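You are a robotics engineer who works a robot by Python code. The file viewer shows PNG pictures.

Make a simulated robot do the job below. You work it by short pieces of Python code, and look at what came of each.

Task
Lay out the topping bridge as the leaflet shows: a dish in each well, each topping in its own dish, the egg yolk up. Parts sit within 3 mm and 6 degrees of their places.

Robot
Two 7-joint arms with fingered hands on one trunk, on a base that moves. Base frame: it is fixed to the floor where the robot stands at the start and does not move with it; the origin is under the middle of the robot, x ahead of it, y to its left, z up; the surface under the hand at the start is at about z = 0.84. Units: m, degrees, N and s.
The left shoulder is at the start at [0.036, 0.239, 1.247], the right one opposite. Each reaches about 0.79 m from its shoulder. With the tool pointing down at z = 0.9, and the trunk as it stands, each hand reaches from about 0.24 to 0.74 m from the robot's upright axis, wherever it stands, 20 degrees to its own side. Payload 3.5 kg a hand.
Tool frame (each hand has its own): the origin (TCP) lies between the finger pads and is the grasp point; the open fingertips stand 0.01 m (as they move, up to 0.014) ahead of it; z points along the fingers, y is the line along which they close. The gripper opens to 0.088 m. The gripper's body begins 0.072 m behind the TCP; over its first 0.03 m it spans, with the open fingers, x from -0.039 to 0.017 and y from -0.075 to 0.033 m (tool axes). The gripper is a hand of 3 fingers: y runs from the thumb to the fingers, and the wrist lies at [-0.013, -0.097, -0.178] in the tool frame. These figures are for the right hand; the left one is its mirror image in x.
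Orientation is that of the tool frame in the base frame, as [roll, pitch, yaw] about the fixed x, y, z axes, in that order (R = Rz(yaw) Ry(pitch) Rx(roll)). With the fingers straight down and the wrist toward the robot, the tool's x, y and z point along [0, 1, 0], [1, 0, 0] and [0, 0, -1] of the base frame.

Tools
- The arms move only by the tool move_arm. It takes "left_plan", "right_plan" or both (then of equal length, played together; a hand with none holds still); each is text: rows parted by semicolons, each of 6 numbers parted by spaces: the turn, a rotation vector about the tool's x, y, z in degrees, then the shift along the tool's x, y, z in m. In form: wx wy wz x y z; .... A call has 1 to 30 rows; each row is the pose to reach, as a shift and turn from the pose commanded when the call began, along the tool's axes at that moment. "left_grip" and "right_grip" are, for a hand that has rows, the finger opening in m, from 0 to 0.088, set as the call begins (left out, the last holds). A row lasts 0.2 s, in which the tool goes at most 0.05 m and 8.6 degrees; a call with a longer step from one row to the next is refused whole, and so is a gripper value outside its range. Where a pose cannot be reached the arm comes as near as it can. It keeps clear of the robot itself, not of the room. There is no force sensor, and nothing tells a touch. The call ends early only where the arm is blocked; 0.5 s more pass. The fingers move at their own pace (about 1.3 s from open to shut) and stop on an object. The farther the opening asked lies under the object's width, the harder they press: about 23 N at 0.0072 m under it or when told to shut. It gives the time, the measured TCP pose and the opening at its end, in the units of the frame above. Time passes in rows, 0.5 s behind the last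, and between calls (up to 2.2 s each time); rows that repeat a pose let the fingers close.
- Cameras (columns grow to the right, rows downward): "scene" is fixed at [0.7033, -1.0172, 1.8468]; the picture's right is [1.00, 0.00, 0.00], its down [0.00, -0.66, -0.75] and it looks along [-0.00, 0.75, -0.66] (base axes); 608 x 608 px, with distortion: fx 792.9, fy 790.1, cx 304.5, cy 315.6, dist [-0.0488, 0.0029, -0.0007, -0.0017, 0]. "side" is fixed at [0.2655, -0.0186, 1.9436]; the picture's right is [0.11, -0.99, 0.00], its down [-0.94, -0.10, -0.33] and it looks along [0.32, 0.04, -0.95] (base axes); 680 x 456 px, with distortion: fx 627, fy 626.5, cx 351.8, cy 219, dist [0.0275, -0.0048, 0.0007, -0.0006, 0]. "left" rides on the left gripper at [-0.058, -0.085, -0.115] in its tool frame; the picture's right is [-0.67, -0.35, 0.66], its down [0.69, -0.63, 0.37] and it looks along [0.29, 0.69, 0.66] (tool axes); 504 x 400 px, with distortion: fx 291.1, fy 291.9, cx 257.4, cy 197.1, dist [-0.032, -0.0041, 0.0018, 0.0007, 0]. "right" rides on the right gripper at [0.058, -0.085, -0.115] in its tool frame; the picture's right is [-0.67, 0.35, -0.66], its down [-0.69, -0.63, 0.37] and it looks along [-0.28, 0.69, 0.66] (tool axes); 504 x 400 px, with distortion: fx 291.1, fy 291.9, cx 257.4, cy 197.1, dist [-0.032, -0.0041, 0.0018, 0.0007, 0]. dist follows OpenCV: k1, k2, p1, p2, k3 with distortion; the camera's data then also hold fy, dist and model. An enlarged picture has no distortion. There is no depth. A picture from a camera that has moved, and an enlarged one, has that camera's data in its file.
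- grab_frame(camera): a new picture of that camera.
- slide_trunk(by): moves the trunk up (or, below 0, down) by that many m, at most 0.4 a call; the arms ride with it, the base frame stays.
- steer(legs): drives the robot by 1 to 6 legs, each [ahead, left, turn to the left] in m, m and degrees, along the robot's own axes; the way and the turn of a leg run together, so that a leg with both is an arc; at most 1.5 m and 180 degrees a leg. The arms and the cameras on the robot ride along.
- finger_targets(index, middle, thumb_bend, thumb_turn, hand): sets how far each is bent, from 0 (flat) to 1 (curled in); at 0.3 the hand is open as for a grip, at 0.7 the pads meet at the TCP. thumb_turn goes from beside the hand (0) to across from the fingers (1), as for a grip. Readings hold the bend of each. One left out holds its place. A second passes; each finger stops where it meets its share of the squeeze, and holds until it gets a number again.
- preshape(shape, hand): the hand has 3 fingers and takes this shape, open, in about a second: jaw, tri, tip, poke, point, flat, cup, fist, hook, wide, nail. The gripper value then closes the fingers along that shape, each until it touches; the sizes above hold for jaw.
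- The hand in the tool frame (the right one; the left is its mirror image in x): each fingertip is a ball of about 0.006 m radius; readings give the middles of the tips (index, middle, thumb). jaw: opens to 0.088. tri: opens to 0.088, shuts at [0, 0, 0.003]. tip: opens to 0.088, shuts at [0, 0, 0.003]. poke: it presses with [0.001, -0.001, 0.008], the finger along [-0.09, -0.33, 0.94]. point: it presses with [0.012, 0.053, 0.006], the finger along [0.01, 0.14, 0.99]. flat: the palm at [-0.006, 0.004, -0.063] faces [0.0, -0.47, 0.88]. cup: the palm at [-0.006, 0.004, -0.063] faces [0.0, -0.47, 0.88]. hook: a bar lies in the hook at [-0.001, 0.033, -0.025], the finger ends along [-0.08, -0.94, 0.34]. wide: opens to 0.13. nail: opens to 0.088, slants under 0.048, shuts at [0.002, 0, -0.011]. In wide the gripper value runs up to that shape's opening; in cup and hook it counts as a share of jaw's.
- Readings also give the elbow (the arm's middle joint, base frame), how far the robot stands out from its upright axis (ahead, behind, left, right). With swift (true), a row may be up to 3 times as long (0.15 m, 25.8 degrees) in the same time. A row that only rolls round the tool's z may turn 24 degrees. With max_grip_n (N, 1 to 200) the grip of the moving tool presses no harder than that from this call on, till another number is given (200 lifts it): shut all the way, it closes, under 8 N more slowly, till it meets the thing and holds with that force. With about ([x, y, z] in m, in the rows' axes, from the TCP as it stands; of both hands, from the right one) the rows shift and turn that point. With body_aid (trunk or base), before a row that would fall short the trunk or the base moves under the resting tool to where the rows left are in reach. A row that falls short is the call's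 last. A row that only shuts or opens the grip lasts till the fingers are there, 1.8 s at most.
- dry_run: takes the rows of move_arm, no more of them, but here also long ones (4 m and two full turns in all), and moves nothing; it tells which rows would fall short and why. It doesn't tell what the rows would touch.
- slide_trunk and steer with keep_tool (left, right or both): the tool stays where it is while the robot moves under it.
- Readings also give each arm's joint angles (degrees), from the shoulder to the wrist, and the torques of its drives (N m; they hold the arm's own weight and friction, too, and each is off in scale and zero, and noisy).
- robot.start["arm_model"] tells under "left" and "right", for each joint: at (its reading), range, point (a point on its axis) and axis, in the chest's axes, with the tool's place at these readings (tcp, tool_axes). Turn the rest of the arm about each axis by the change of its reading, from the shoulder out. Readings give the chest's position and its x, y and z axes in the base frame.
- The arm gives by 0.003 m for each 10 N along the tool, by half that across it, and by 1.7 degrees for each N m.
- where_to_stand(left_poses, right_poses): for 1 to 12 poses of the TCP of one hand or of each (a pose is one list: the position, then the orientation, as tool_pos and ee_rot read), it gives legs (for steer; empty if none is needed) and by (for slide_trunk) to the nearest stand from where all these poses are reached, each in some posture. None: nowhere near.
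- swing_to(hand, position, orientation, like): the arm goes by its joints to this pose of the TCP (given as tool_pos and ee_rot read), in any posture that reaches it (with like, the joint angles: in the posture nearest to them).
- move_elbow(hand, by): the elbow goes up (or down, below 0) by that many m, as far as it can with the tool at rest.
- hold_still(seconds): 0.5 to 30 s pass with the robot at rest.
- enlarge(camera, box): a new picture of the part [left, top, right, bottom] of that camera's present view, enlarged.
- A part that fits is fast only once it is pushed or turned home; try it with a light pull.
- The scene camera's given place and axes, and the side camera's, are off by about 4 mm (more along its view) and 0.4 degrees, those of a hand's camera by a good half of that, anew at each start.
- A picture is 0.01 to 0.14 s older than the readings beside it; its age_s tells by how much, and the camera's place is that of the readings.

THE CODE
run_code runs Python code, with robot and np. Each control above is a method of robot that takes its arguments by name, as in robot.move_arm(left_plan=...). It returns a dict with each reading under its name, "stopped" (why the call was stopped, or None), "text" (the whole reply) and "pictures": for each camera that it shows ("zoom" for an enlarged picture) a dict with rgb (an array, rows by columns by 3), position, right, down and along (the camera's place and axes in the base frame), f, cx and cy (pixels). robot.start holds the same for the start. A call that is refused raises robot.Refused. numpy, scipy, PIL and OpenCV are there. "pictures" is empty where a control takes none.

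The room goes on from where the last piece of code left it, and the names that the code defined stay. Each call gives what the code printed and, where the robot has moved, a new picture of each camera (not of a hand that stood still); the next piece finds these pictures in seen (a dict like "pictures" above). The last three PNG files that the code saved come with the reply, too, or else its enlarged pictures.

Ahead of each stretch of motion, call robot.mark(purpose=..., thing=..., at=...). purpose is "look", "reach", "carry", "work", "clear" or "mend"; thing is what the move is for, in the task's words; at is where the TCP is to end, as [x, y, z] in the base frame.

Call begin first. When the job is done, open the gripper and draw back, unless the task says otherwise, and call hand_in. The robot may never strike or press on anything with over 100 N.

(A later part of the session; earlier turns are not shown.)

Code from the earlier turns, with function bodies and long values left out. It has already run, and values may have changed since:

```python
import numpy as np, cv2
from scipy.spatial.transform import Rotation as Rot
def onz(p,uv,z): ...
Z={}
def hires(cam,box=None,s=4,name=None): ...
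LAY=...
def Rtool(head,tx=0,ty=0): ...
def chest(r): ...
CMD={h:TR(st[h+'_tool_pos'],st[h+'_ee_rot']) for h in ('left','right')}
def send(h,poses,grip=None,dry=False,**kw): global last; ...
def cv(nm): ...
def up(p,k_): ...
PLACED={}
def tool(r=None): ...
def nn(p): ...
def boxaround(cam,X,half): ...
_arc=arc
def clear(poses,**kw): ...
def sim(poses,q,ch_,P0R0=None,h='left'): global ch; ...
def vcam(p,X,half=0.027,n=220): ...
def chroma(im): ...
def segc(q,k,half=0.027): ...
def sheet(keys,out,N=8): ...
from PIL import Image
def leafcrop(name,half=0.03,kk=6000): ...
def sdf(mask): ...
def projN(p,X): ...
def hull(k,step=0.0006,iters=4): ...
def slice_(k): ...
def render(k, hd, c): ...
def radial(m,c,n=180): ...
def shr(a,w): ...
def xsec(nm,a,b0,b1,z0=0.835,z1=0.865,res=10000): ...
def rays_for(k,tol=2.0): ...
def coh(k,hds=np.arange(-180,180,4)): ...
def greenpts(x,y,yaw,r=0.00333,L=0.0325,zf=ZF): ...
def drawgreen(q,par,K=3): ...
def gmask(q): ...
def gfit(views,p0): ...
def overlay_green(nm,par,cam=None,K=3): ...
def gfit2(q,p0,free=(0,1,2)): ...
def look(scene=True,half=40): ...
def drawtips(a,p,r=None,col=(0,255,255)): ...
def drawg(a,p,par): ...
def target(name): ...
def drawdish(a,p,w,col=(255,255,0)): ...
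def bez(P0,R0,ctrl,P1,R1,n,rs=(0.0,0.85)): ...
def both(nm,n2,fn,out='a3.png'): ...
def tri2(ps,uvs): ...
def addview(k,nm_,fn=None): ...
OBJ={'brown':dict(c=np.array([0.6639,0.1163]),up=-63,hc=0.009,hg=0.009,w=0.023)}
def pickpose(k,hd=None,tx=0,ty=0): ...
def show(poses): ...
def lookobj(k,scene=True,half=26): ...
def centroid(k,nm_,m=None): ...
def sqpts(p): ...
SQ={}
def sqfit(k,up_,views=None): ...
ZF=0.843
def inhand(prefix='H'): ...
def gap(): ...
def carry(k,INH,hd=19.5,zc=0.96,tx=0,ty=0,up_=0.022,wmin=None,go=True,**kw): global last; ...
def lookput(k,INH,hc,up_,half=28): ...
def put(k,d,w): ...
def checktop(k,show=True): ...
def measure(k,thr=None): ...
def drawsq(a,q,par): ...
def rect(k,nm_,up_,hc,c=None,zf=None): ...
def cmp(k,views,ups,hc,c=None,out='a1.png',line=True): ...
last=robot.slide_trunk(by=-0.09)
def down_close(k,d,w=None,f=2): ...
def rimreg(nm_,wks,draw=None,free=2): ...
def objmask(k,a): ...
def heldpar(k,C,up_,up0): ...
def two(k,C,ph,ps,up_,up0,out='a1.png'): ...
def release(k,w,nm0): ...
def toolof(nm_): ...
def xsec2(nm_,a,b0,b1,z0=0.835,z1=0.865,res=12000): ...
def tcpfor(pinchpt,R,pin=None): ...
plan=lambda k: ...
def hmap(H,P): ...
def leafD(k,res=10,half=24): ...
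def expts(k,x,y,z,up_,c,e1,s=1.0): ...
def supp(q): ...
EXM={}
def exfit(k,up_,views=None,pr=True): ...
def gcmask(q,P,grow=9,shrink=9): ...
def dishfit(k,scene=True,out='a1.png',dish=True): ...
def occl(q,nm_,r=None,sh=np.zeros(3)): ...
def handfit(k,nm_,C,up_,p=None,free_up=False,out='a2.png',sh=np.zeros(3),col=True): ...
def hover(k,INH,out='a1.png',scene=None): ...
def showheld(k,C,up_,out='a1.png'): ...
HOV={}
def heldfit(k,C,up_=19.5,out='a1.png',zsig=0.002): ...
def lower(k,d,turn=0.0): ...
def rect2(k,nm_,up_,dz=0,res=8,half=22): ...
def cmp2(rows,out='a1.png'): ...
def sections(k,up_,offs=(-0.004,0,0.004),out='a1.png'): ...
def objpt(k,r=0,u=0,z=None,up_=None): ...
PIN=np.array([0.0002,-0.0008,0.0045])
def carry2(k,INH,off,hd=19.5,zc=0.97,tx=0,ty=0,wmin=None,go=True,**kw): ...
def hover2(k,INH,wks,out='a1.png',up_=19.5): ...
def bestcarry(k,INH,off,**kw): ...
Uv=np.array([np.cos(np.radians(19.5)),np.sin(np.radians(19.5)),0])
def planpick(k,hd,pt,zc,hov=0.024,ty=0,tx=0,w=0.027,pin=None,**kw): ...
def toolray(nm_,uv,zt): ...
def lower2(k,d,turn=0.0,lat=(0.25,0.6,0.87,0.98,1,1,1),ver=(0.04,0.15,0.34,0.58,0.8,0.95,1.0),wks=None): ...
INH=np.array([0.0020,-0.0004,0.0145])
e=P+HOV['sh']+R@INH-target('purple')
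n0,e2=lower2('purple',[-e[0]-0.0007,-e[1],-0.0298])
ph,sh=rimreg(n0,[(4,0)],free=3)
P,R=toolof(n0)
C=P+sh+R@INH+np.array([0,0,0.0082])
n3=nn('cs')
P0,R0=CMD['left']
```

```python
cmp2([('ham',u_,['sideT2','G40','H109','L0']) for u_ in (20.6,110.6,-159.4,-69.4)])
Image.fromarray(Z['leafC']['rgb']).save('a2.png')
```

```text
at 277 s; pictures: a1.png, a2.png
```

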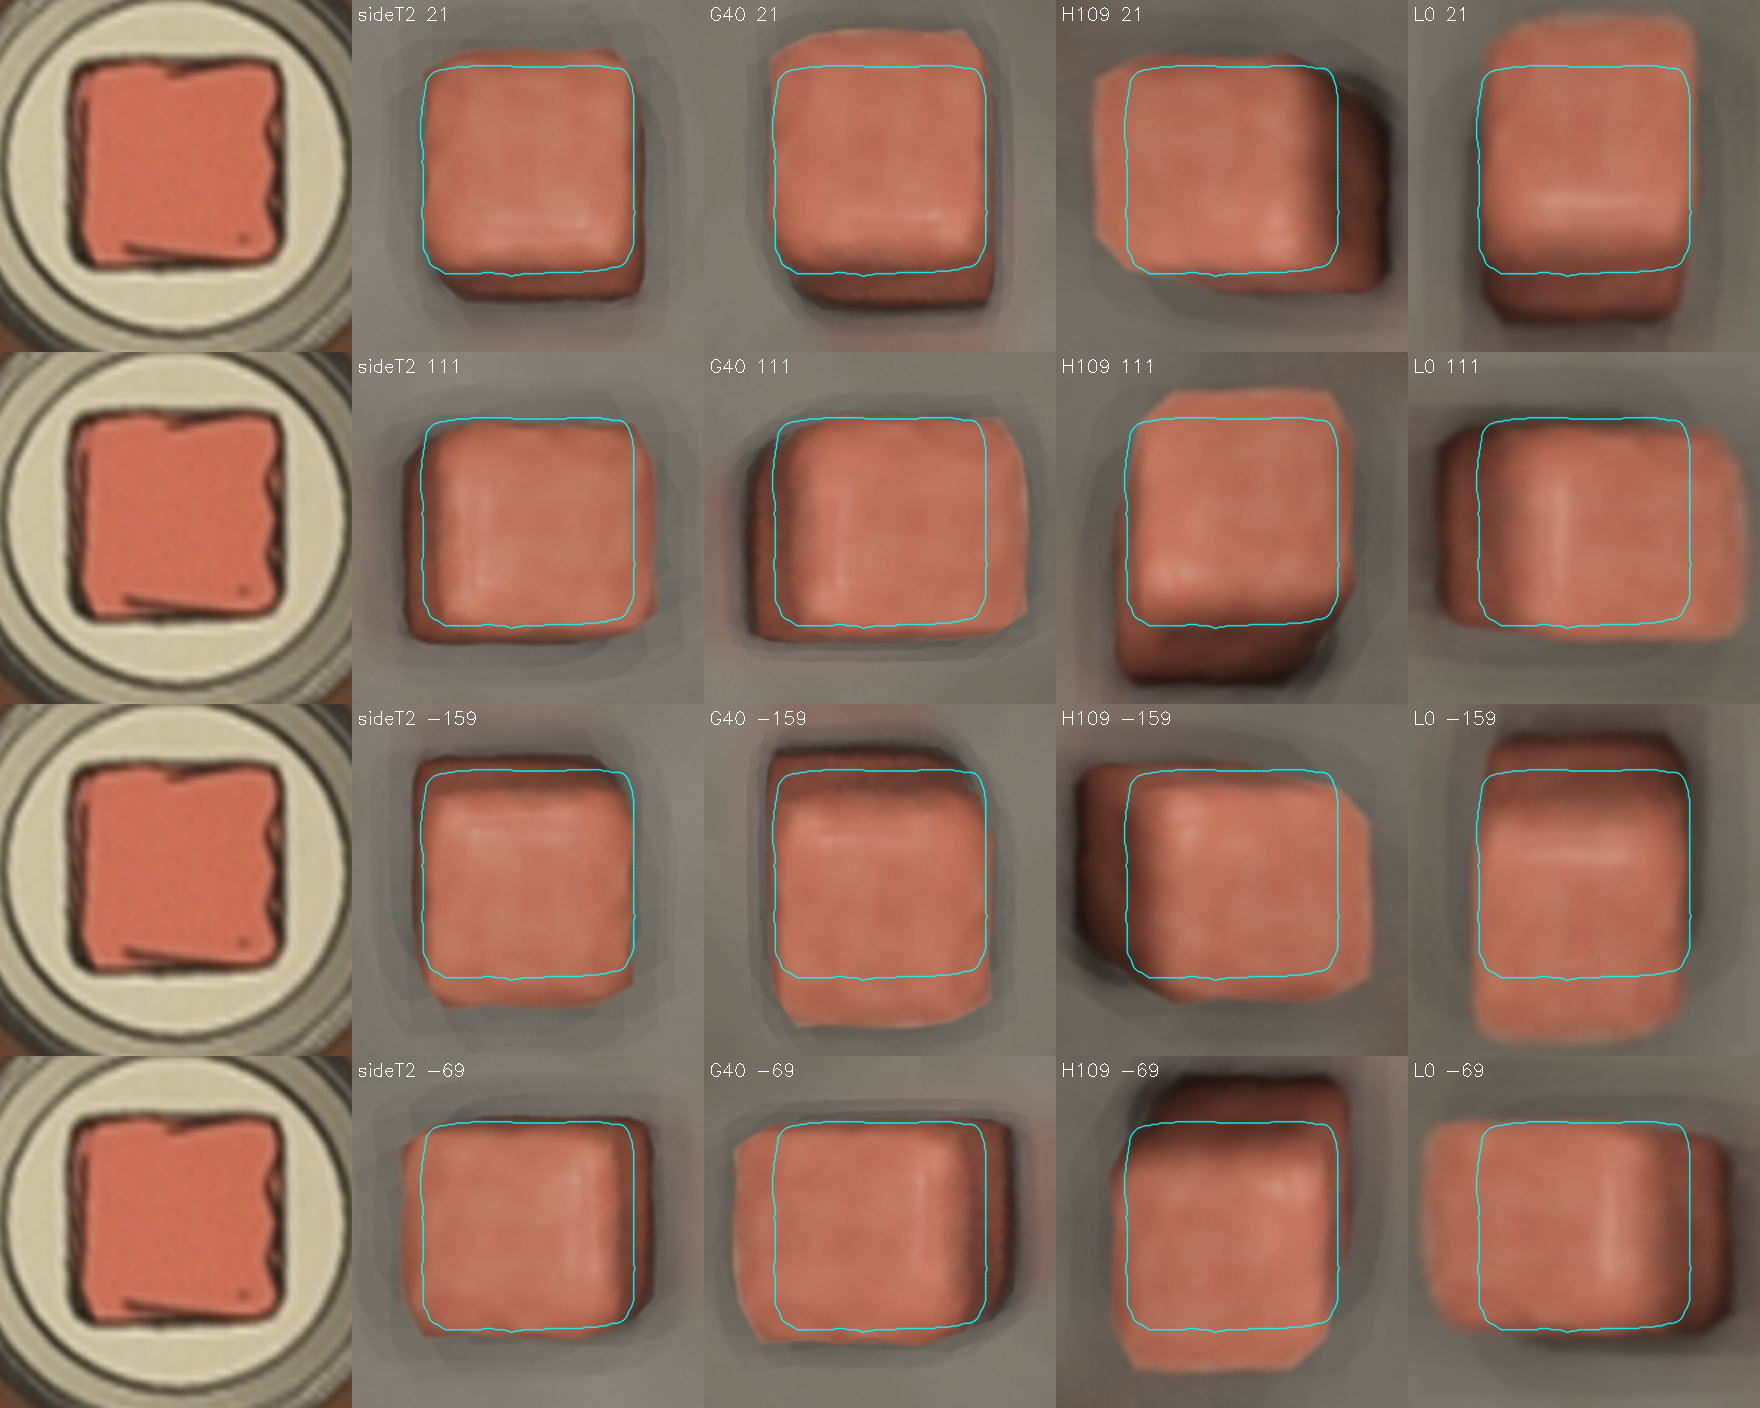

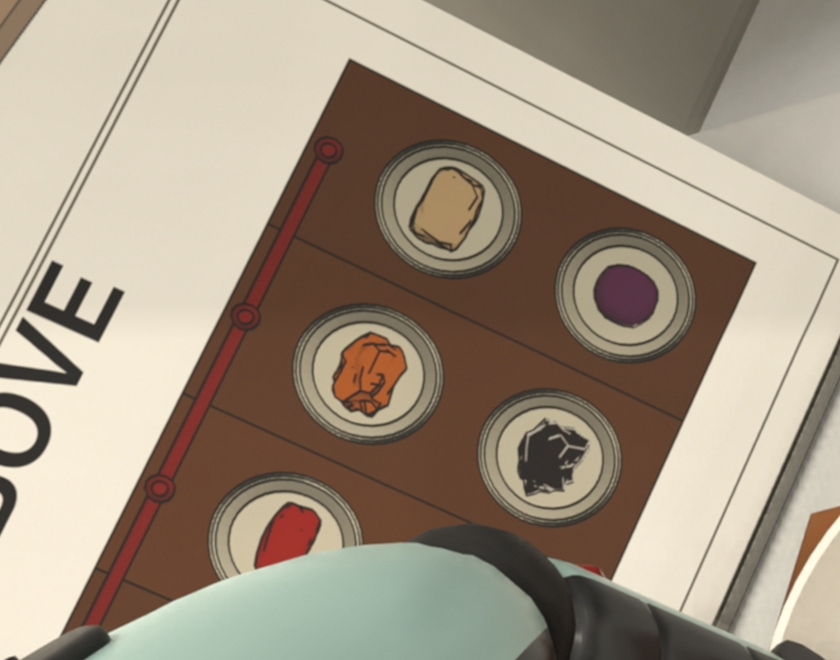

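```python
EXM['ham']=exfit('ham',20.6)[0]; EXM['ham'][:2]=[0.7783,0.3526]
OBJ['ham']=dict(c=EXM['ham'][:2],up=20.6,hc=0.007,hg=0.01,w=0.027)
for hd_,ty in ((20.6,0),(20.6,15),(20.6,25),(110.6,0),(110.6,15)):
    poses,Pk,Rk,q1=planpick('ham',hd_,objpt('ham',0,0,0.853),0.97,ty=ty)
    for bg in (None,0.03):
        p3_=_arc(Pk,Rk,target('ham')+np.array([0,0,0.036]),Rtool(19.5,0,ty),0.945,a=0.12,b=0.2,rmin=0.34,bulge=bg)
        print('   ',hd_,ty,bg,sim(p3_+[(p3_[-1][0]-np.array([0,0,0.014]),p3_[-1][1])],q1,chest(last),(Pk,Rk))[1],clear(p3_,w=0.024,q=q1)[:4])
```

```text
ham [0.7775 0.3522 0.8503] up 20.9 c 8.7 e 0.45 s 0.976 cost 165.4
bulge -0.08 25 [('ham', -0.005, 25.0), ('W40', 0.0025, 0.0), ('table', 0.0045, 25.0), ('orange', 0.018, 25.0), ('W41', 0.0186, 0.0), ('bridge', 0.0205, 0.0), ('leaflet', 0.0213, 12.0), ('post', 0.0238, 7.3), ('egg', 0.0291, 25.0)]
q -22 35 61 74 45 -69 40 | E a0.44 b0.24 z1.03 | zmin 0.995 bmax 0.253 err 0.0000 margin 26(j6) rows 26
    20.6 0 None q -9 -1 -3 132 12 -138 116 | E a0.28 b0.10 z0.94 | zmin 0.941 bmax 0.243 err 0.0000 margin 3(j4) rows 19 [('ham', -0.0065, 0.0), ('W00', 0.0109, 17.0), ('table', 0.0113, 0.0), ('orange', 0.0192, 0.0)]
    20.6 0 0.03 q -9 -1 -3 132 12 -138 115 | E a0.28 b0.10 z0.94 | zmin 0.943 bmax 0.243 err 0.0000 margin 7(j4) rows 21 [('ham', -0.0065, 0.0), ('W00', 0.0109, 19.0), ('table', 0.0111, 0.0), ('orange', 0.0192, 0.0)]
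bulge -0.08 25 [('ham', -0.005, 25.0), ('W40', 0.0025, 0.0), ('table', 0.0036, 25.0), ('W41', 0.0186, 0.0), ('leaflet', 0.019, 12.3), ('bridge', 0.0205, 0.0), ('orange', 0.0215, 25.0), ('post', 0.0237, 7.3), ('egg', 0.0254, 25.0)]
q -23 40 50 75 36 -76 51 | E a0.45 b0.24 z1.05 | zmin 1.001 bmax 0.253 err 0.0000 margin 23(j6) rows 26
    20.6 15 None q -1 -4 0 124 20 -160 121 | E a0.28 b0.05 z0.94 | zmin 0.942 bmax 0.245 err 0.0015 margin 2(j6) rows 19 [('ham', -0.0065, 0.0), ('W00', 0.0102, 17.0), ('table', 0.0104, 0.0), ('orange', 0.0232, 0.0)]
    20.6 15 0.03 q -1 -4 0 124 20 -160 121 | E a0.28 b0.05 z0.94 | zmin 0.942 bmax 0.244 err 0.0014 margin 2(j6) rows 21 [('ham', -0.0065, 0.0), ('table', 0.0102, 0.0), ('W00', 0.0102, 19.0), ('orange', 0.0231, 0.0)]
bulge -0.12 25 [('ham', -0.005, 25.0), ('W40', 0.0024, 0.0), ('table', 0.0027, 25.0), ('W41', 0.0185, 0.0), ('post', 0.0191, 7.3), ('bridge', 0.0204, 0.0), ('egg', 0.0229, 25.0), ('orange', 0.0237, 25.0), ('rail', 0.0287, 7.3)]
q -23 43 42 73 32 -82 58 | E a0.47 b0.24 z1.06 | zmin 0.984 bmax 0.249 err 0.0000 margin 14(j6) rows 26
    20.6 25 None q 3 -9 3 117 12 -162 113 | E a0.27 b0.02 z0.95 | zmin 0.946 bmax 0.241 err 0.0016 margin 2(j6) rows 19 [('ham', -0.0065, 0.0), ('table', 0.0094, 0.0), ('W00', 0.0096, 17.0), ('orange', 0.0241, 0.0)]
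    20.6 25 0.03 q 3 -9 3 117 12 -162 113 | E a0.27 b0.02 z0.95 | zmin 0.946 bmax 0.241 err 0.0017 margin 2(j6) rows 21 [('ham', -0.0065, 0.0), ('table', 0.0093, 0.0), ('W00', 0.0096, 19.0), ('orange', 0.0241, 0.0)]
bulge -0.08 25 [('ham', -0.0055, 25.0), ('W40', 0.0025, 0.0), ('table', 0.0045, 25.0), ('egg', 0.0105, 25.0), ('orange', 0.0114, 25.0), ('W41', 0.0186, 0.0), ('bridge', 0.0205, 0.0), ('leaflet', 0.0232, 15.0), ('post', 0.0289, 7.3)]
q 7 51 64 37 16 -114 137 | E a0.55 b0.12 z1.08 | zmin 1.017 bmax 0.119 err 0.0000 margin 12(j6) rows 26
    110.6 0 None q -9 3 -5 132 21 -145 125 | E a0.30 b0.11 z0.94 | zmin 0.942 bmax 0.119 err 0.0000 margin 5(j6) rows 21 [('ham', -0.007, 0.0), ('W00', 0.0109, 19.0), ('table', 0.011, 0.0), ('egg', 0.0144, 0.0)]
    110.6 0 0.03 q -9 0 -4 132 16 -141 120 | E a0.29 b0.10 z0.94 | zmin 0.942 bmax 0.119 err 0.0000 margin 7(j4) rows 21 [('ham', -0.007, 0.0), ('W00', 0.0109, 19.0), ('table', 0.0111, 0.0), ('egg', 0.0145, 0.0)]
bulge -0.12 25 [('ham', -0.0055, 25.0), ('W40', 0.0024, 0.0), ('table', 0.0036, 25.0), ('orange', 0.0093, 25.0), ('egg', 0.0123, 25.0), ('wallB', 0.0168, 22.0), ('post', 0.0181, 7.7), ('W41', 0.0185, 0.0), ('bridge', 0.0204, 0.0), ('leaflet', 0.0241, 15.0), ('rail', 0.0272, 6.3)]
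q 0 65 25 26 67 -121 142 | E a0.57 b0.15 z1.13 | zmin 1.011 bmax 0.148 err 0.0354 margin 3(j6) rows 26
    110.6 15 None q 103 43 -145 125 95 -73 170 | E a0.49 b-0.18 z1.33 | zmin 1.099 bmax 0.182 err 0.0888 margin 2(j3) rows 21 [('ham', -0.007, 0.0), ('wallL', -0.0045, 2.3), ('table', 0.0101, 0.0), ('W00', 0.0102, 19.0)]
    110.6 15 0.03 q 103 43 -145 125 95 -73 170 | E a0.49 b-0.18 z1.33 | zmin 1.104 bmax 0.148 err 0.0888 margin 2(j3) rows 21 [('ham', -0.007, 0.0), ('leaflet', -0.0065, 7.3), ('W00', 0.0102, 19.0), ('table', 0.0103, 0.0)]
at 277 s; pictures: none, as the robot has not moved
```

```python
poses,Pk,Rk,q1=planpick('ham',20.6,objpt('ham',0,0,0.853),0.972,ty=6)
robot.mark(purpose='reach',thing='ham topping',at=[float(x) for x in Pk])
r=send('left',poses)
nm=nn('H'); hires('left',[150,130,400,340],4,nm)
X,u_=handfit('ham',nm,EXM['ham'][:3],20.6,out='a3.png',free_up=True); P,R=toolof(nm); Preal=P+(EXM['ham'][:3]-X); print(Preal,CMD['left'][0])
dishfit('purple')
n2=nn('sc'); hires('scene',boxaround('scene',EXM['ham'][:3]+np.array([0,0,0.015]),22),6,n2); p2=up(cv(n2),2); a=drawtips(p2['rgb'].copy(),p2); Image.fromarray(drawsq(a,p2,SQ['ham'])).save('a2.png')
```

```text
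bulge -0.08 26 [('ham', -0.005, 26.0), ('W40', 0.0022, 0.0), ('table', 0.0044, 26.0), ('W41', 0.0184, 0.0), ('orange', 0.0193, 26.0), ('bridge', 0.0202, 0.0), ('leaflet', 0.0217, 12.7), ('post', 0.0254, 7.7), ('egg', 0.0276, 26.0)]
q -22 36 57 75 41 -72 44 | E a0.44 b0.24 z1.04 | zmin 0.998 bmax 0.252 err 0.0000 margin 24(j6) rows 27
t 282.9 stopped None pos [0.7799 0.353  0.8825] rot [-180.0, -5.8, 110.5] w 0.0284
  q [-24.3, 37.3, 59.1, 79.5, 44.2, -77.7, 46.3] elbow a0.442 b0.246 z1.044 chest [0.0578, 0.0297, 1.2454]
  err mm [0.6157 0.745  1.0456] deg [-0.1873 -0.0702 -0.1   ] tips [[0.0003, 0.0195, 0.0035], [0.0075, -0.0034, -0.0399], [0.0002, -0.0206, 0.0022]]
ham H179 at [0.7759 0.3497 0.8503] up 32.6 in tool [-4.3 -3.7 31. ] n 50 rms 6.7
[0.7816 0.3549 0.8816] [0.7793 0.3523 0.8815]
dish (4, 0) side: off mm [-0.7754 -1.1328] R 0.02897 72
purple from dish [-1.4 -1.3] from well [-2.2 -2.4] turn 0.2 rms 1.2
at 283 s; pictures: scene, left, side, a3.png, a1.png, a2.png
```

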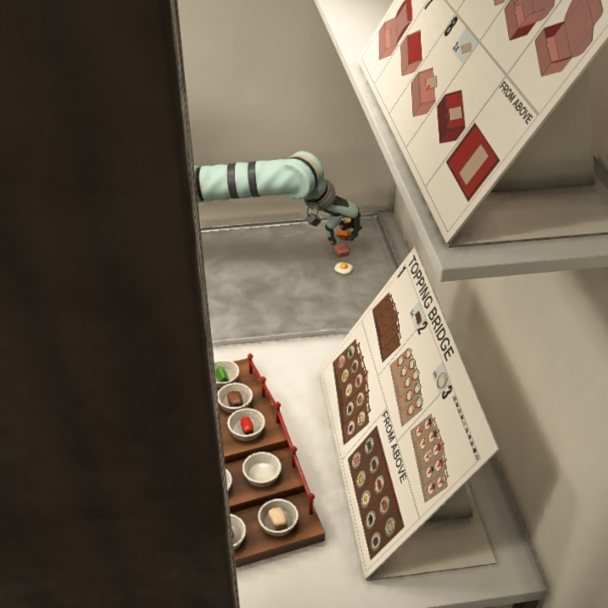

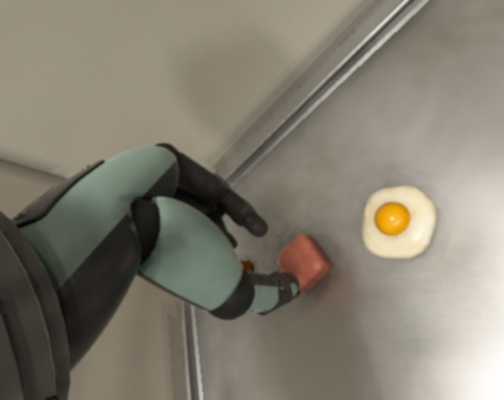

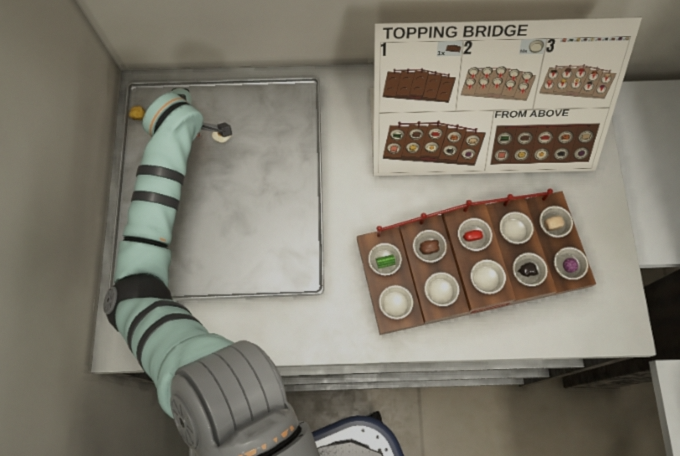

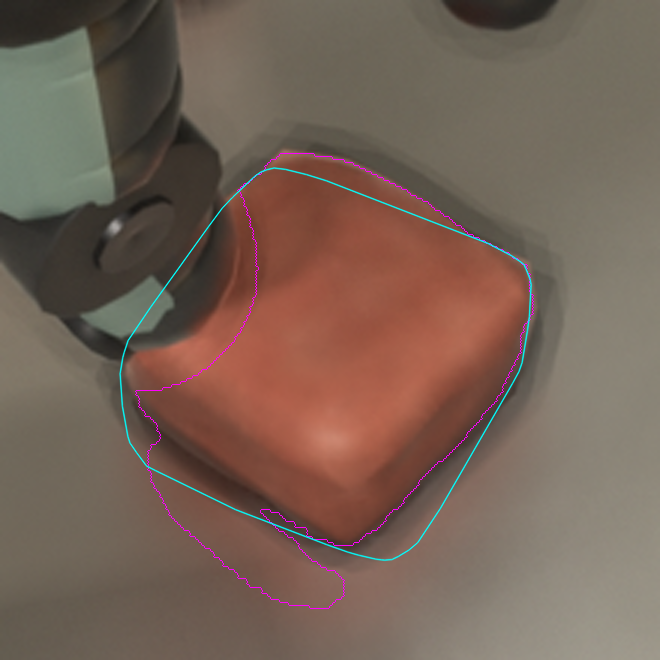

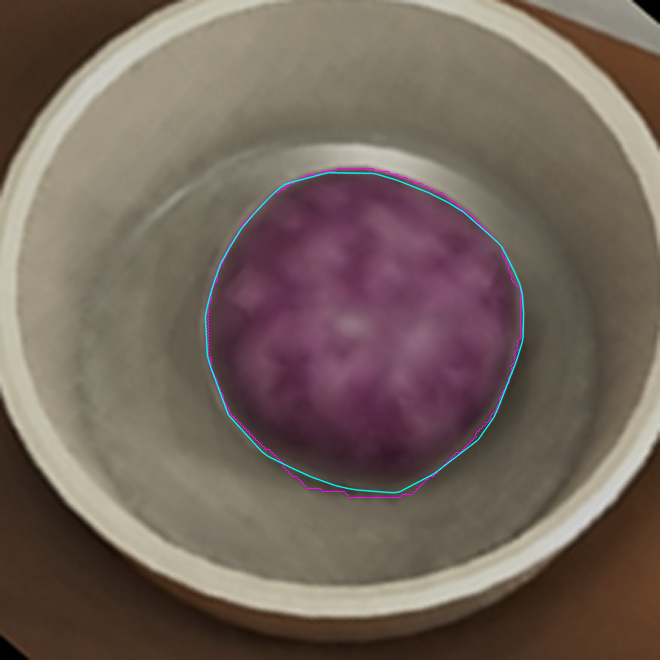

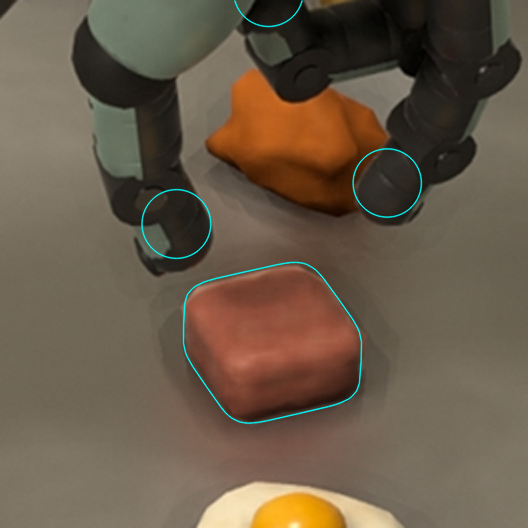

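```python
X,u_=handfit('ham',nm,EXM['ham'][:3],20.6,out='a3.png',free_up=True,col=False); P,R=toolof(nm); Preal=P+(EXM['ham'][:3]-X); print(Preal,CMD['left'][0],'pinch',Preal+R@PIN)
print('scene tips mid',np.array(onz(p2,(281,214),Preal[2]-0.0052)).ravel())
hires('left',[350,175,450,270],6,'eggC'); Image.fromarray(Z['eggC']['rgb']).save('a1.png')
```

```text
ham H179 at [0.7766 0.3512 0.8503] up 24.0 in tool [-3.1 -2.5 31.1] n 51 rms 1.7
[0.7808 0.3534 0.8816] [0.7793 0.3523 0.8815] pinch [0.7798 0.3537 0.8771]
scene tips mid [0.7792 0.3547 0.8764]
at 283 s; pictures: a3.png, a1.png
```

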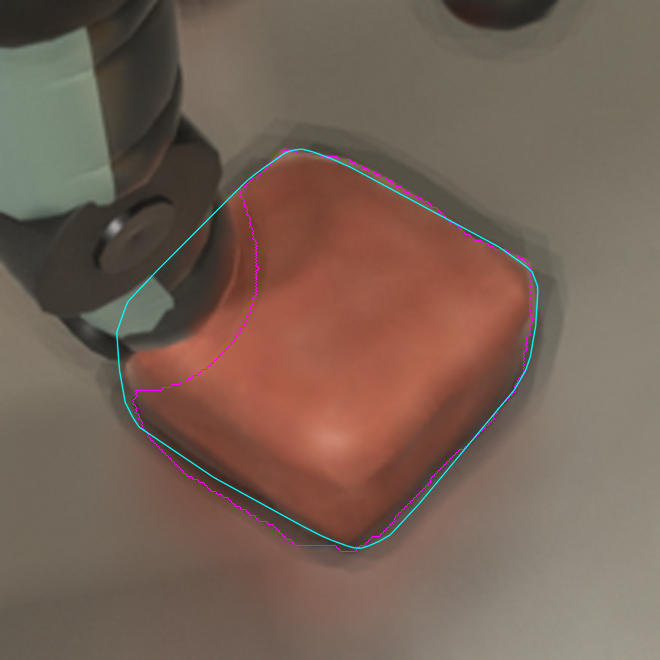

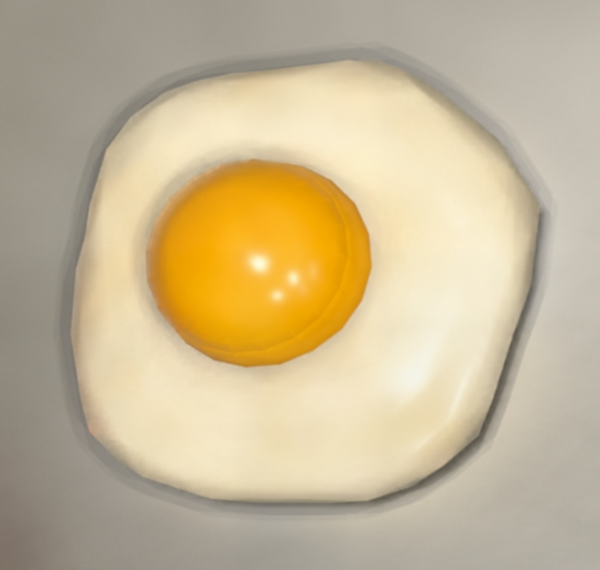

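```python
n_a,n_b=down_close('ham',[-0.0012,-0.0013,-0.0248],0.035)
X,u_=handfit('ham',n_b,EXM['ham'][:3],21,out='a3.png',free_up=True,col=False)
n2=nn('sc'); hires('scene',boxaround('scene',EXM['ham'][:3],20),6,n2); p2=up(cv(n2),2); a=drawtips(p2['rgb'].copy(),p2); Image.fromarray(drawsq(a,p2,SQ['ham'])).save('a1.png')
```

```text
t 284.0 stopped None pos [0.7788 0.3502 0.8574] rot [-180.0, -5.8, 110.5] w 0.0352
  q [-23.2, 36.2, 57.3, 76.7, 41.3, -73.2, 45.1] elbow a0.441 b0.241 z1.038 chest [0.0578, 0.0297, 1.2454]
  err mm [ 0.7157 -0.755   0.7456] deg [-0.1873 -0.0702 -0.1   ] tips [[-0.0003, 0.0235, 0.0028], [0.0075, -0.0034, -0.0399], [0.0001, -0.0244, 0.0029]]
t 285.1 stopped None pos [0.7787 0.3503 0.8574] rot [-180.0, -5.8, 110.5] w 0.0236
  q [-23.3, 36.2, 57.4, 76.8, 41.4, -73.2, 45.2] elbow a0.441 b0.241 z1.038 chest [0.0578, 0.0297, 1.2454]
  err mm [ 0.6157 -0.655   0.7456] deg [-0.1873 -0.0702 -0.1   ] tips [[0.0001, 0.0169, 0.0032], [0.0068, -0.0026, -0.0404], [0.0003, -0.0202, 0.0032]]
gap 0.0251
H183 H184
ham H184 at [0.7764 0.351  0.8503] up 22.6 in tool [ 1.  -2.2  7.3] n 41 rms 1.0
at 285 s; pictures: scene, left, side, a2.png, a3.png, a1.png
```

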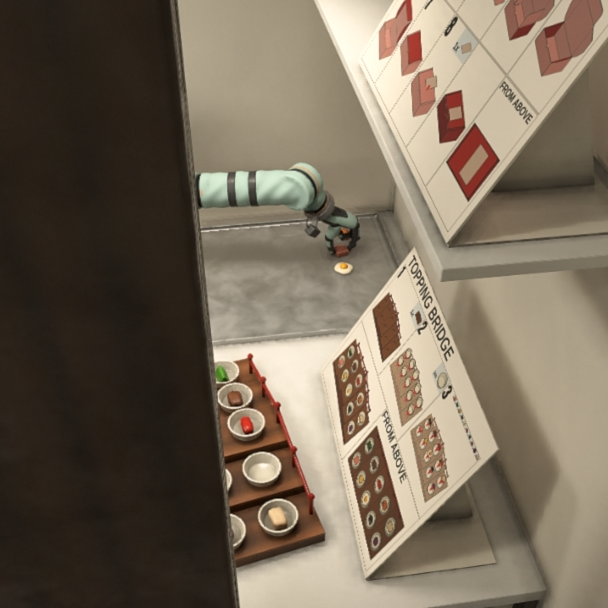

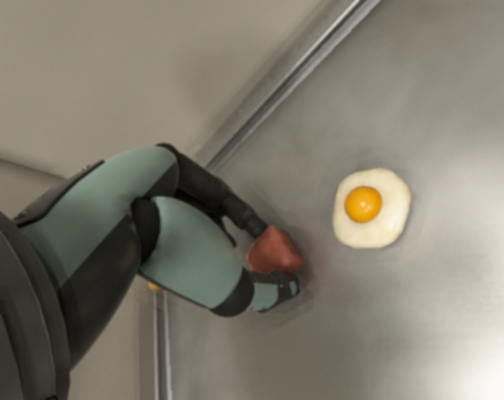

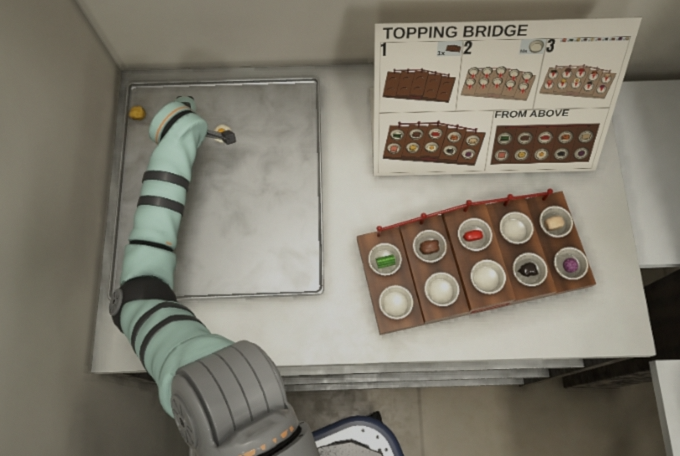

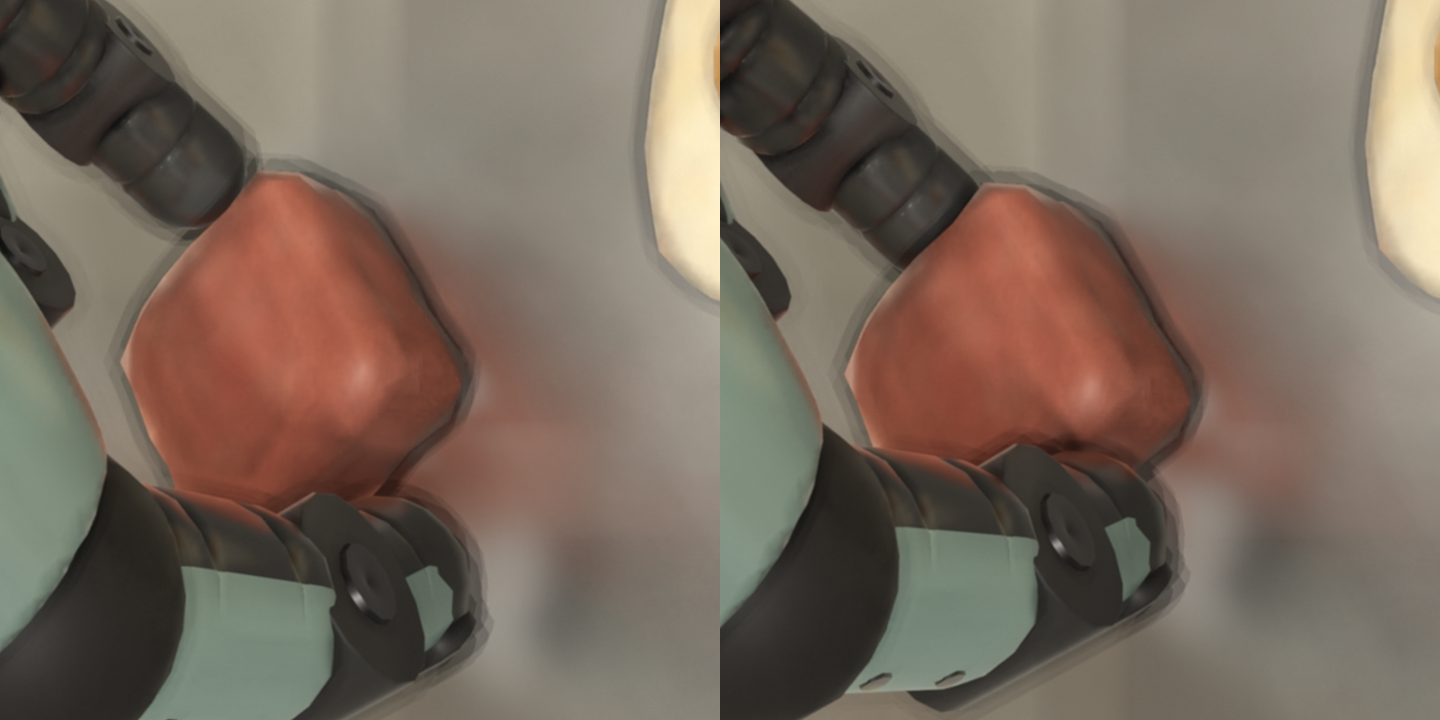

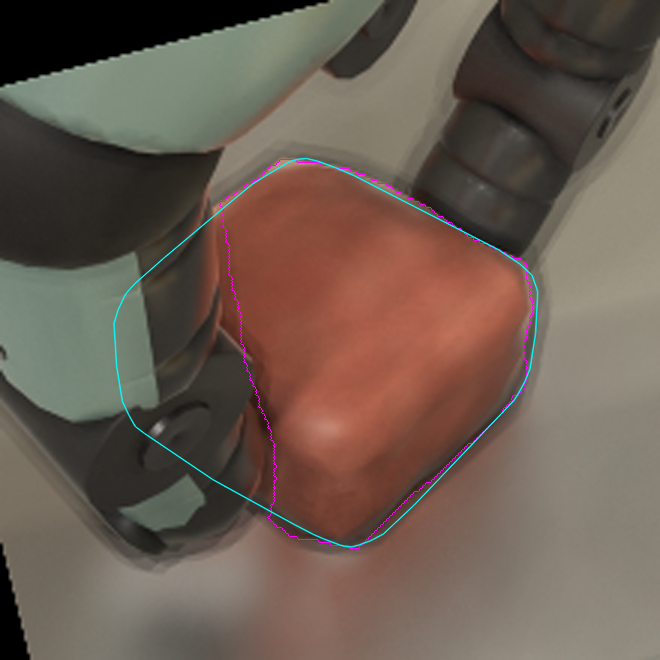

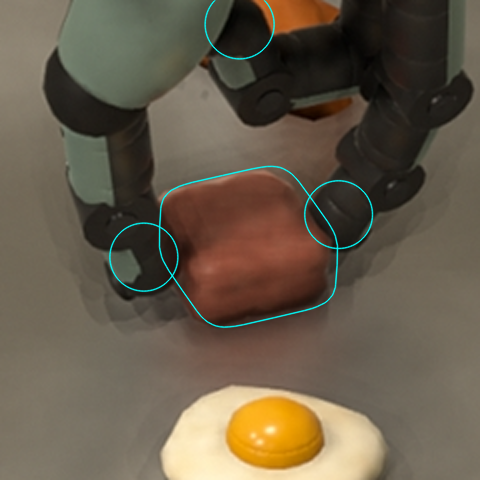

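```python
P,R=toolof(n_b); INH=R.T@(np.r_[X[:2],ZF]-P); INH[1]=-0.0019; print(INH)
off=[0,0,0.024]
carry2('ham',INH,off,hd=18.7,zc=0.94,ty=6,rmin=0.34,a=0.1,b=0.2,bulge=0.02,wmin=0.022)
n_c=inhand(); Image.fromarray(np.hstack([Z[n_b]['rgb'],Z[n_c]['rgb']])).save('a2.png')
def hover3(k,INH,wks,out='a1.png',up_=19.5,side=False):
    nm=nn('H'); hires('left',[190,90,470,400],4,nm); ph,sh=rimreg(nm,wks,free=3); P,R=toolof(nm); m=EXM[k]
    C=P+sh+R@INH+np.array([0,0,m[2]-ZF]); ps=[ph]
    if side: n2=nn('cs'); hires('side',boxaround('side',C,22),6,n2); ps.append(cv(n2))
    HOV.update(nm=nm,ps=ps,sh=sh,C=C); showheld(k,C,up_,out); print(nm); return C
C=hover3('ham',INH,[(0,0),(1,0),(0,1)])
e,tn=heldfit('ham',C,19.5,out='a3.png',zsig=0.0005)
```

```text
[ 0.0002 -0.0019  0.0145]
19 [('table', 0.0076, 0.0), ('W00', 0.0133, 20.0), ('orange', 0.0204, 0.0), ('post', 0.0259, 14.0), ('egg', 0.0261, 3.3), ('W01', 0.0281, 20.0), ('rail', 0.0292, 15.0)]
q -4 -3 0 130 15 -149 115 | E a0.28 b0.07 z0.94 | zmin 0.943 bmax 0.245 err 0.0000 margin 11(j4) rows 21
t 285.9 stopped None pos [0.7785 0.3514 0.8703] rot [-180.0, -5.8, 110.5] w 0.0249
  q [-23.8, 36.7, 58.2, 78.3, 42.8, -75.6, 45.8] elbow a0.444 b0.243 z1.040 chest [0.0578, 0.0298, 1.2454]
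  err mm [0.4157 0.445  1.6456] deg [-0.1873 -0.0702 -0.1   ] tips [[0.0001, 0.0169, 0.0032], [0.0069, -0.0037, -0.0423], [-0.0003, -0.0184, 0.0023]]
gap 0.0251 0.0233
t 290.8 stopped None pos [ 0.4865 -0.0694  0.9021] rot [-179.9, -6.0, 108.6] w 0.0244
  q [-4.7, -1.1, -2.2, 132.2, 23.1, -155.9, 122.5] elbow a0.293 b0.074 z0.944 chest [0.0571, 0.027, 1.2452]
  err mm [-0.4673 -0.3045  0.7208] deg [-0.0318  0.0942 -0.0895] tips [[0.0001, 0.0169, 0.0032], [0.0069, -0.0037, -0.0423], [-0.0003, -0.0184, 0.0023]]
gap 0.0233
rimreg H187 181 shift mm [-0.3  -1.12 -0.45] mad 0.1
bottom-target [-0.  -0.3 24.9]
H187
ham bottom-target [ 0.   0.3 24.7] turn -0.1 rms 1.0
at 291 s; pictures: scene, left, side, a2.png, a1.png, a3.png
```

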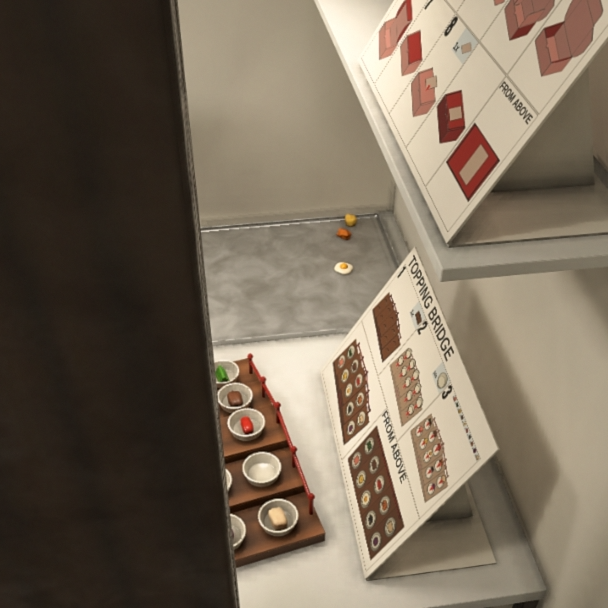

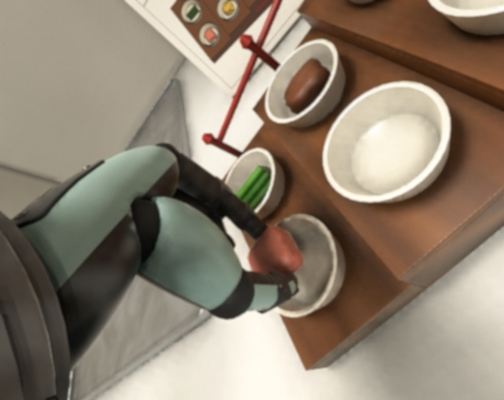

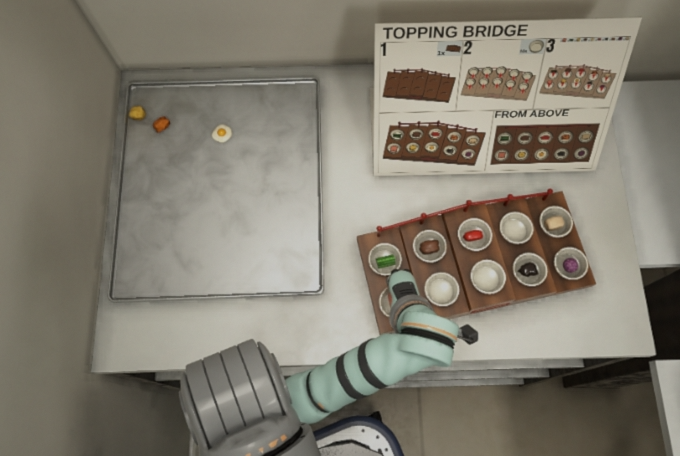

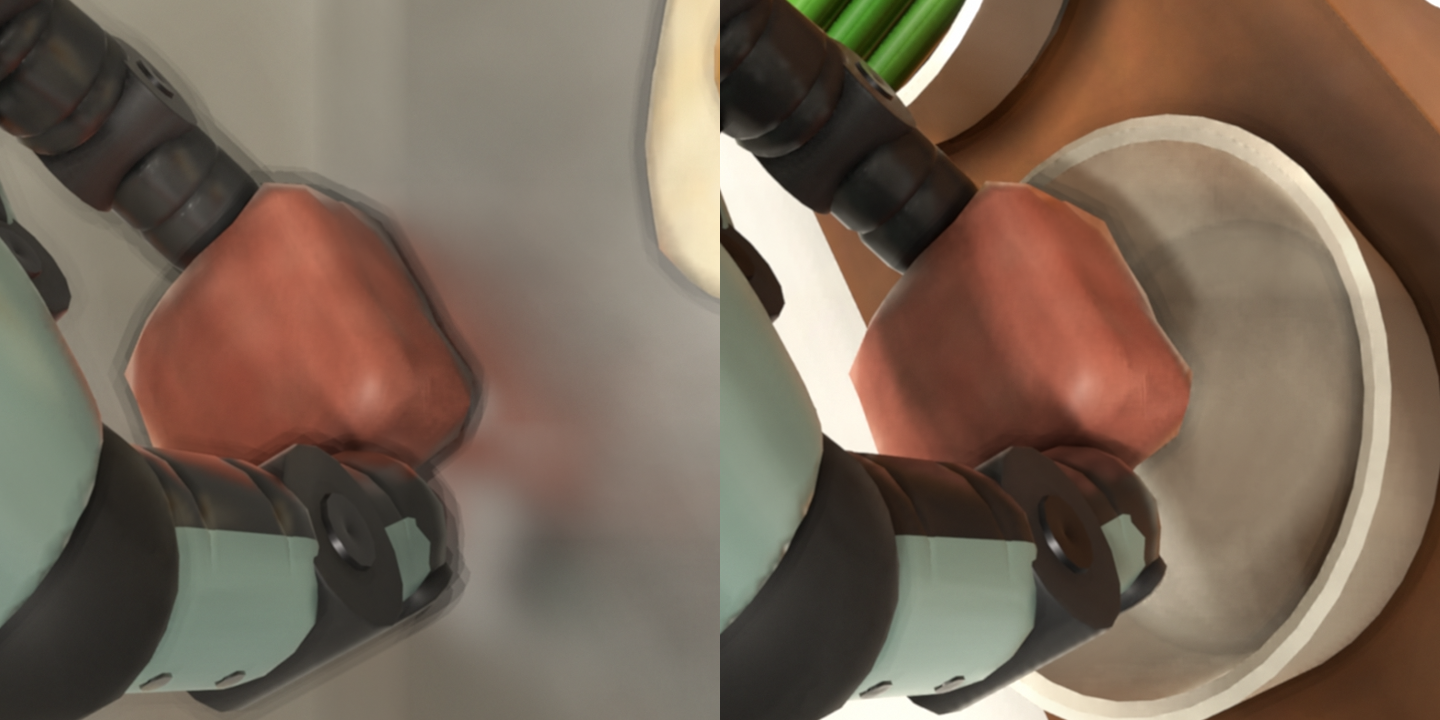

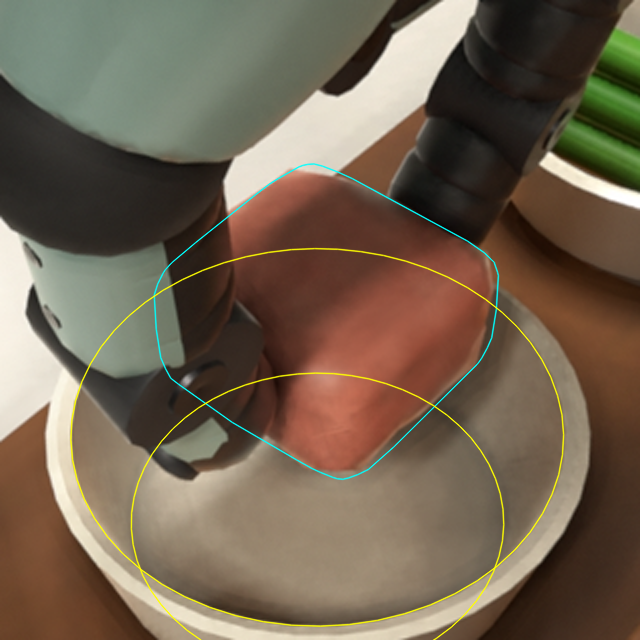

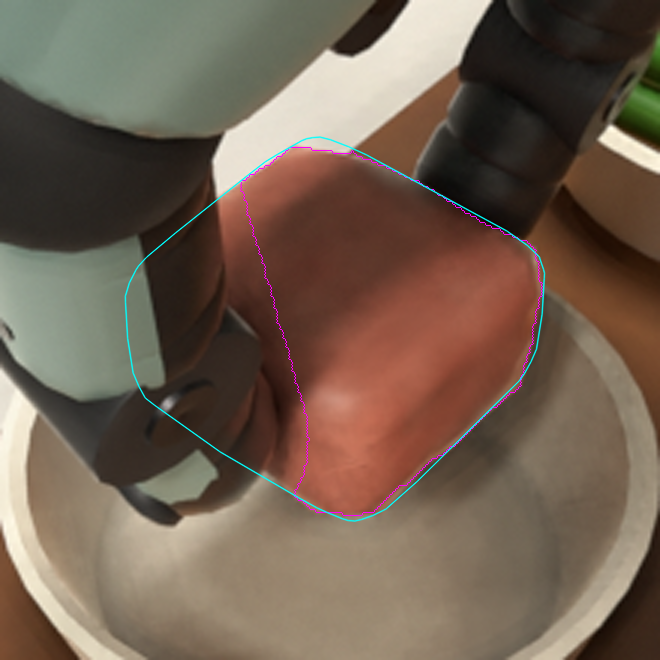

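```python
import inspect
print(tool(), gap(), INH)
```

```text
(array([ 0.4865, -0.0694,  0.9021]), array([[-0.3172,  0.9477, -0.035 ],
       [ 0.9426,  0.3191,  0.0985],
       [ 0.1045, -0.0017, -0.9945]])) 0.0233 [ 0.0002 -0.0019  0.0145]
at 291 s; pictures: none, as the robot has not moved
```

```python
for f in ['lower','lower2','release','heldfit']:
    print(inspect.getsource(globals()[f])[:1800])
print(HOV.keys(), HOV['nm'], HOV['sh'], HOV['C'], target('ham'), CMD['left'][0], EXM['ham'], OBJ['ham'])
```

```text
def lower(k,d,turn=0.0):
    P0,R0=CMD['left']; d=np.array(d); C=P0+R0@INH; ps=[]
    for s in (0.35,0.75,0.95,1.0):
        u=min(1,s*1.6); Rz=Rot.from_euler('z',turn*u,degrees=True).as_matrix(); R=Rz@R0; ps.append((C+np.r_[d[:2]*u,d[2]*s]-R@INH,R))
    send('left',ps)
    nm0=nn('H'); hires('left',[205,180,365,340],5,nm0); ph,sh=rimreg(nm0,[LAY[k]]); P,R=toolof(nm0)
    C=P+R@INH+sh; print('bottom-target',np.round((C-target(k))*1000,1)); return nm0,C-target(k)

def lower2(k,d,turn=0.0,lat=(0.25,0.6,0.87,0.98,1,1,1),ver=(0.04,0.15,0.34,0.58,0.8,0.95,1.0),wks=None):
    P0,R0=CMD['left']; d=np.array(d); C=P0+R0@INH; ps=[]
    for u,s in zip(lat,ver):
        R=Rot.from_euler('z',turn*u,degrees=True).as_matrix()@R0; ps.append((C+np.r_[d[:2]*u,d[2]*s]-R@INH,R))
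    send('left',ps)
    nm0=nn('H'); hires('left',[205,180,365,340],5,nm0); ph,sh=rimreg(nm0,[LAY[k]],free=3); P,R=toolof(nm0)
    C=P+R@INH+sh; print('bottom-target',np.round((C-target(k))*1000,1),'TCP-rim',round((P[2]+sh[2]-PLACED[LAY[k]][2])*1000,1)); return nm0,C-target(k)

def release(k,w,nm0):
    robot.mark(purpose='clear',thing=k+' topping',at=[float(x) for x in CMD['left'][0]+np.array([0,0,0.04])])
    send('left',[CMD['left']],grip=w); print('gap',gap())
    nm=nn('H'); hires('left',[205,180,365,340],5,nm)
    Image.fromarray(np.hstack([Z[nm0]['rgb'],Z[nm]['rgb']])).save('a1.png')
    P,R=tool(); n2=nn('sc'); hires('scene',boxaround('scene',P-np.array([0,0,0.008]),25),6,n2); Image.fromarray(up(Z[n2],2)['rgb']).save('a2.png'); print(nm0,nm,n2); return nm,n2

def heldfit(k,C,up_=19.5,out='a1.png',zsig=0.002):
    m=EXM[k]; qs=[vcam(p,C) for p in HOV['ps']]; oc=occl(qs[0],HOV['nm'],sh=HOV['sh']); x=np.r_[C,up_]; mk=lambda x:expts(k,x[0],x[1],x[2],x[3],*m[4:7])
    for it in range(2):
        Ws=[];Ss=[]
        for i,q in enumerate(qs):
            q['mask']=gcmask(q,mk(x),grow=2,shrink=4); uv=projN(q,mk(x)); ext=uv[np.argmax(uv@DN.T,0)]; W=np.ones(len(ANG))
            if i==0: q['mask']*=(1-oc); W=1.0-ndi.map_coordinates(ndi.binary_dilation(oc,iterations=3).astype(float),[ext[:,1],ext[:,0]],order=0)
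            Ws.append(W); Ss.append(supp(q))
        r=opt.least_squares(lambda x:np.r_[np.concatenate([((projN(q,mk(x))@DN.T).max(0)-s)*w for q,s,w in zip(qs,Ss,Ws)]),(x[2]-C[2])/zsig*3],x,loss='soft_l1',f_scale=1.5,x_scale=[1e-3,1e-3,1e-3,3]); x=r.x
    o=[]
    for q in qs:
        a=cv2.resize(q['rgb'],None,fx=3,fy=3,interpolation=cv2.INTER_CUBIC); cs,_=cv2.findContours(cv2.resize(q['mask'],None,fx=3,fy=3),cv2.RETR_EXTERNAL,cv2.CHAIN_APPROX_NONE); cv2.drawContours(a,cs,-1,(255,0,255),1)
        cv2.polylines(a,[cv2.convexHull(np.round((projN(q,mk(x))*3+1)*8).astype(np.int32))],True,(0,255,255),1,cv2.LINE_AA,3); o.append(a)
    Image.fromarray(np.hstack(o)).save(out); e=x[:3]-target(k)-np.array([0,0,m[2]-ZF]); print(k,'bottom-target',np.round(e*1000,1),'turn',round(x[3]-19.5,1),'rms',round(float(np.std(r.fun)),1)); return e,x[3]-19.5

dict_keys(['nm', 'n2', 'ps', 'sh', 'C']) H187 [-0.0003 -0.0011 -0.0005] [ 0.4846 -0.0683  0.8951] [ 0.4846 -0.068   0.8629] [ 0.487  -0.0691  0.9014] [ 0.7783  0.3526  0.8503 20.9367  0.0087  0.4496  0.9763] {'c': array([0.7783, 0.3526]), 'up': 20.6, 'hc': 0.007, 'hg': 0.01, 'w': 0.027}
at 291 s; pictures: none, as the robot has not moved
```

```python
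n0,e2=lower('ham',np.r_[np.array(Uv)[:2]*0.0003,-0.0155])
print(tool()[0],gap())
Image.fromarray(Z[n0]['rgb']).save('a1.png')
```

```text
t 291.6 stopped None pos [ 0.4871 -0.0688  0.8866] rot [-179.9, -6.0, 108.6] w 0.0244
  q [-6.0, 0.8, -3.6, 130.1, 22.5, -152.3, 123.6] elbow a0.297 b0.088 z0.941 chest [0.0571, 0.027, 1.2452]
  err mm [-0.1501  0.1954  0.7208] deg [-0.0318  0.0942 -0.0895] tips [[0.0001, 0.0169, 0.0032], [0.0069, -0.0037, -0.0423], [-0.0003, -0.0184, 0.0023]]
rimreg H188 62 shift mm [ 1.43 -0.57  0.  ] mad 0.1
bottom-target [0.2 0.3 9.2]
[ 0.4871 -0.0688  0.8866] 0.0233
at 292 s; pictures: scene, left, side, a1.png
```

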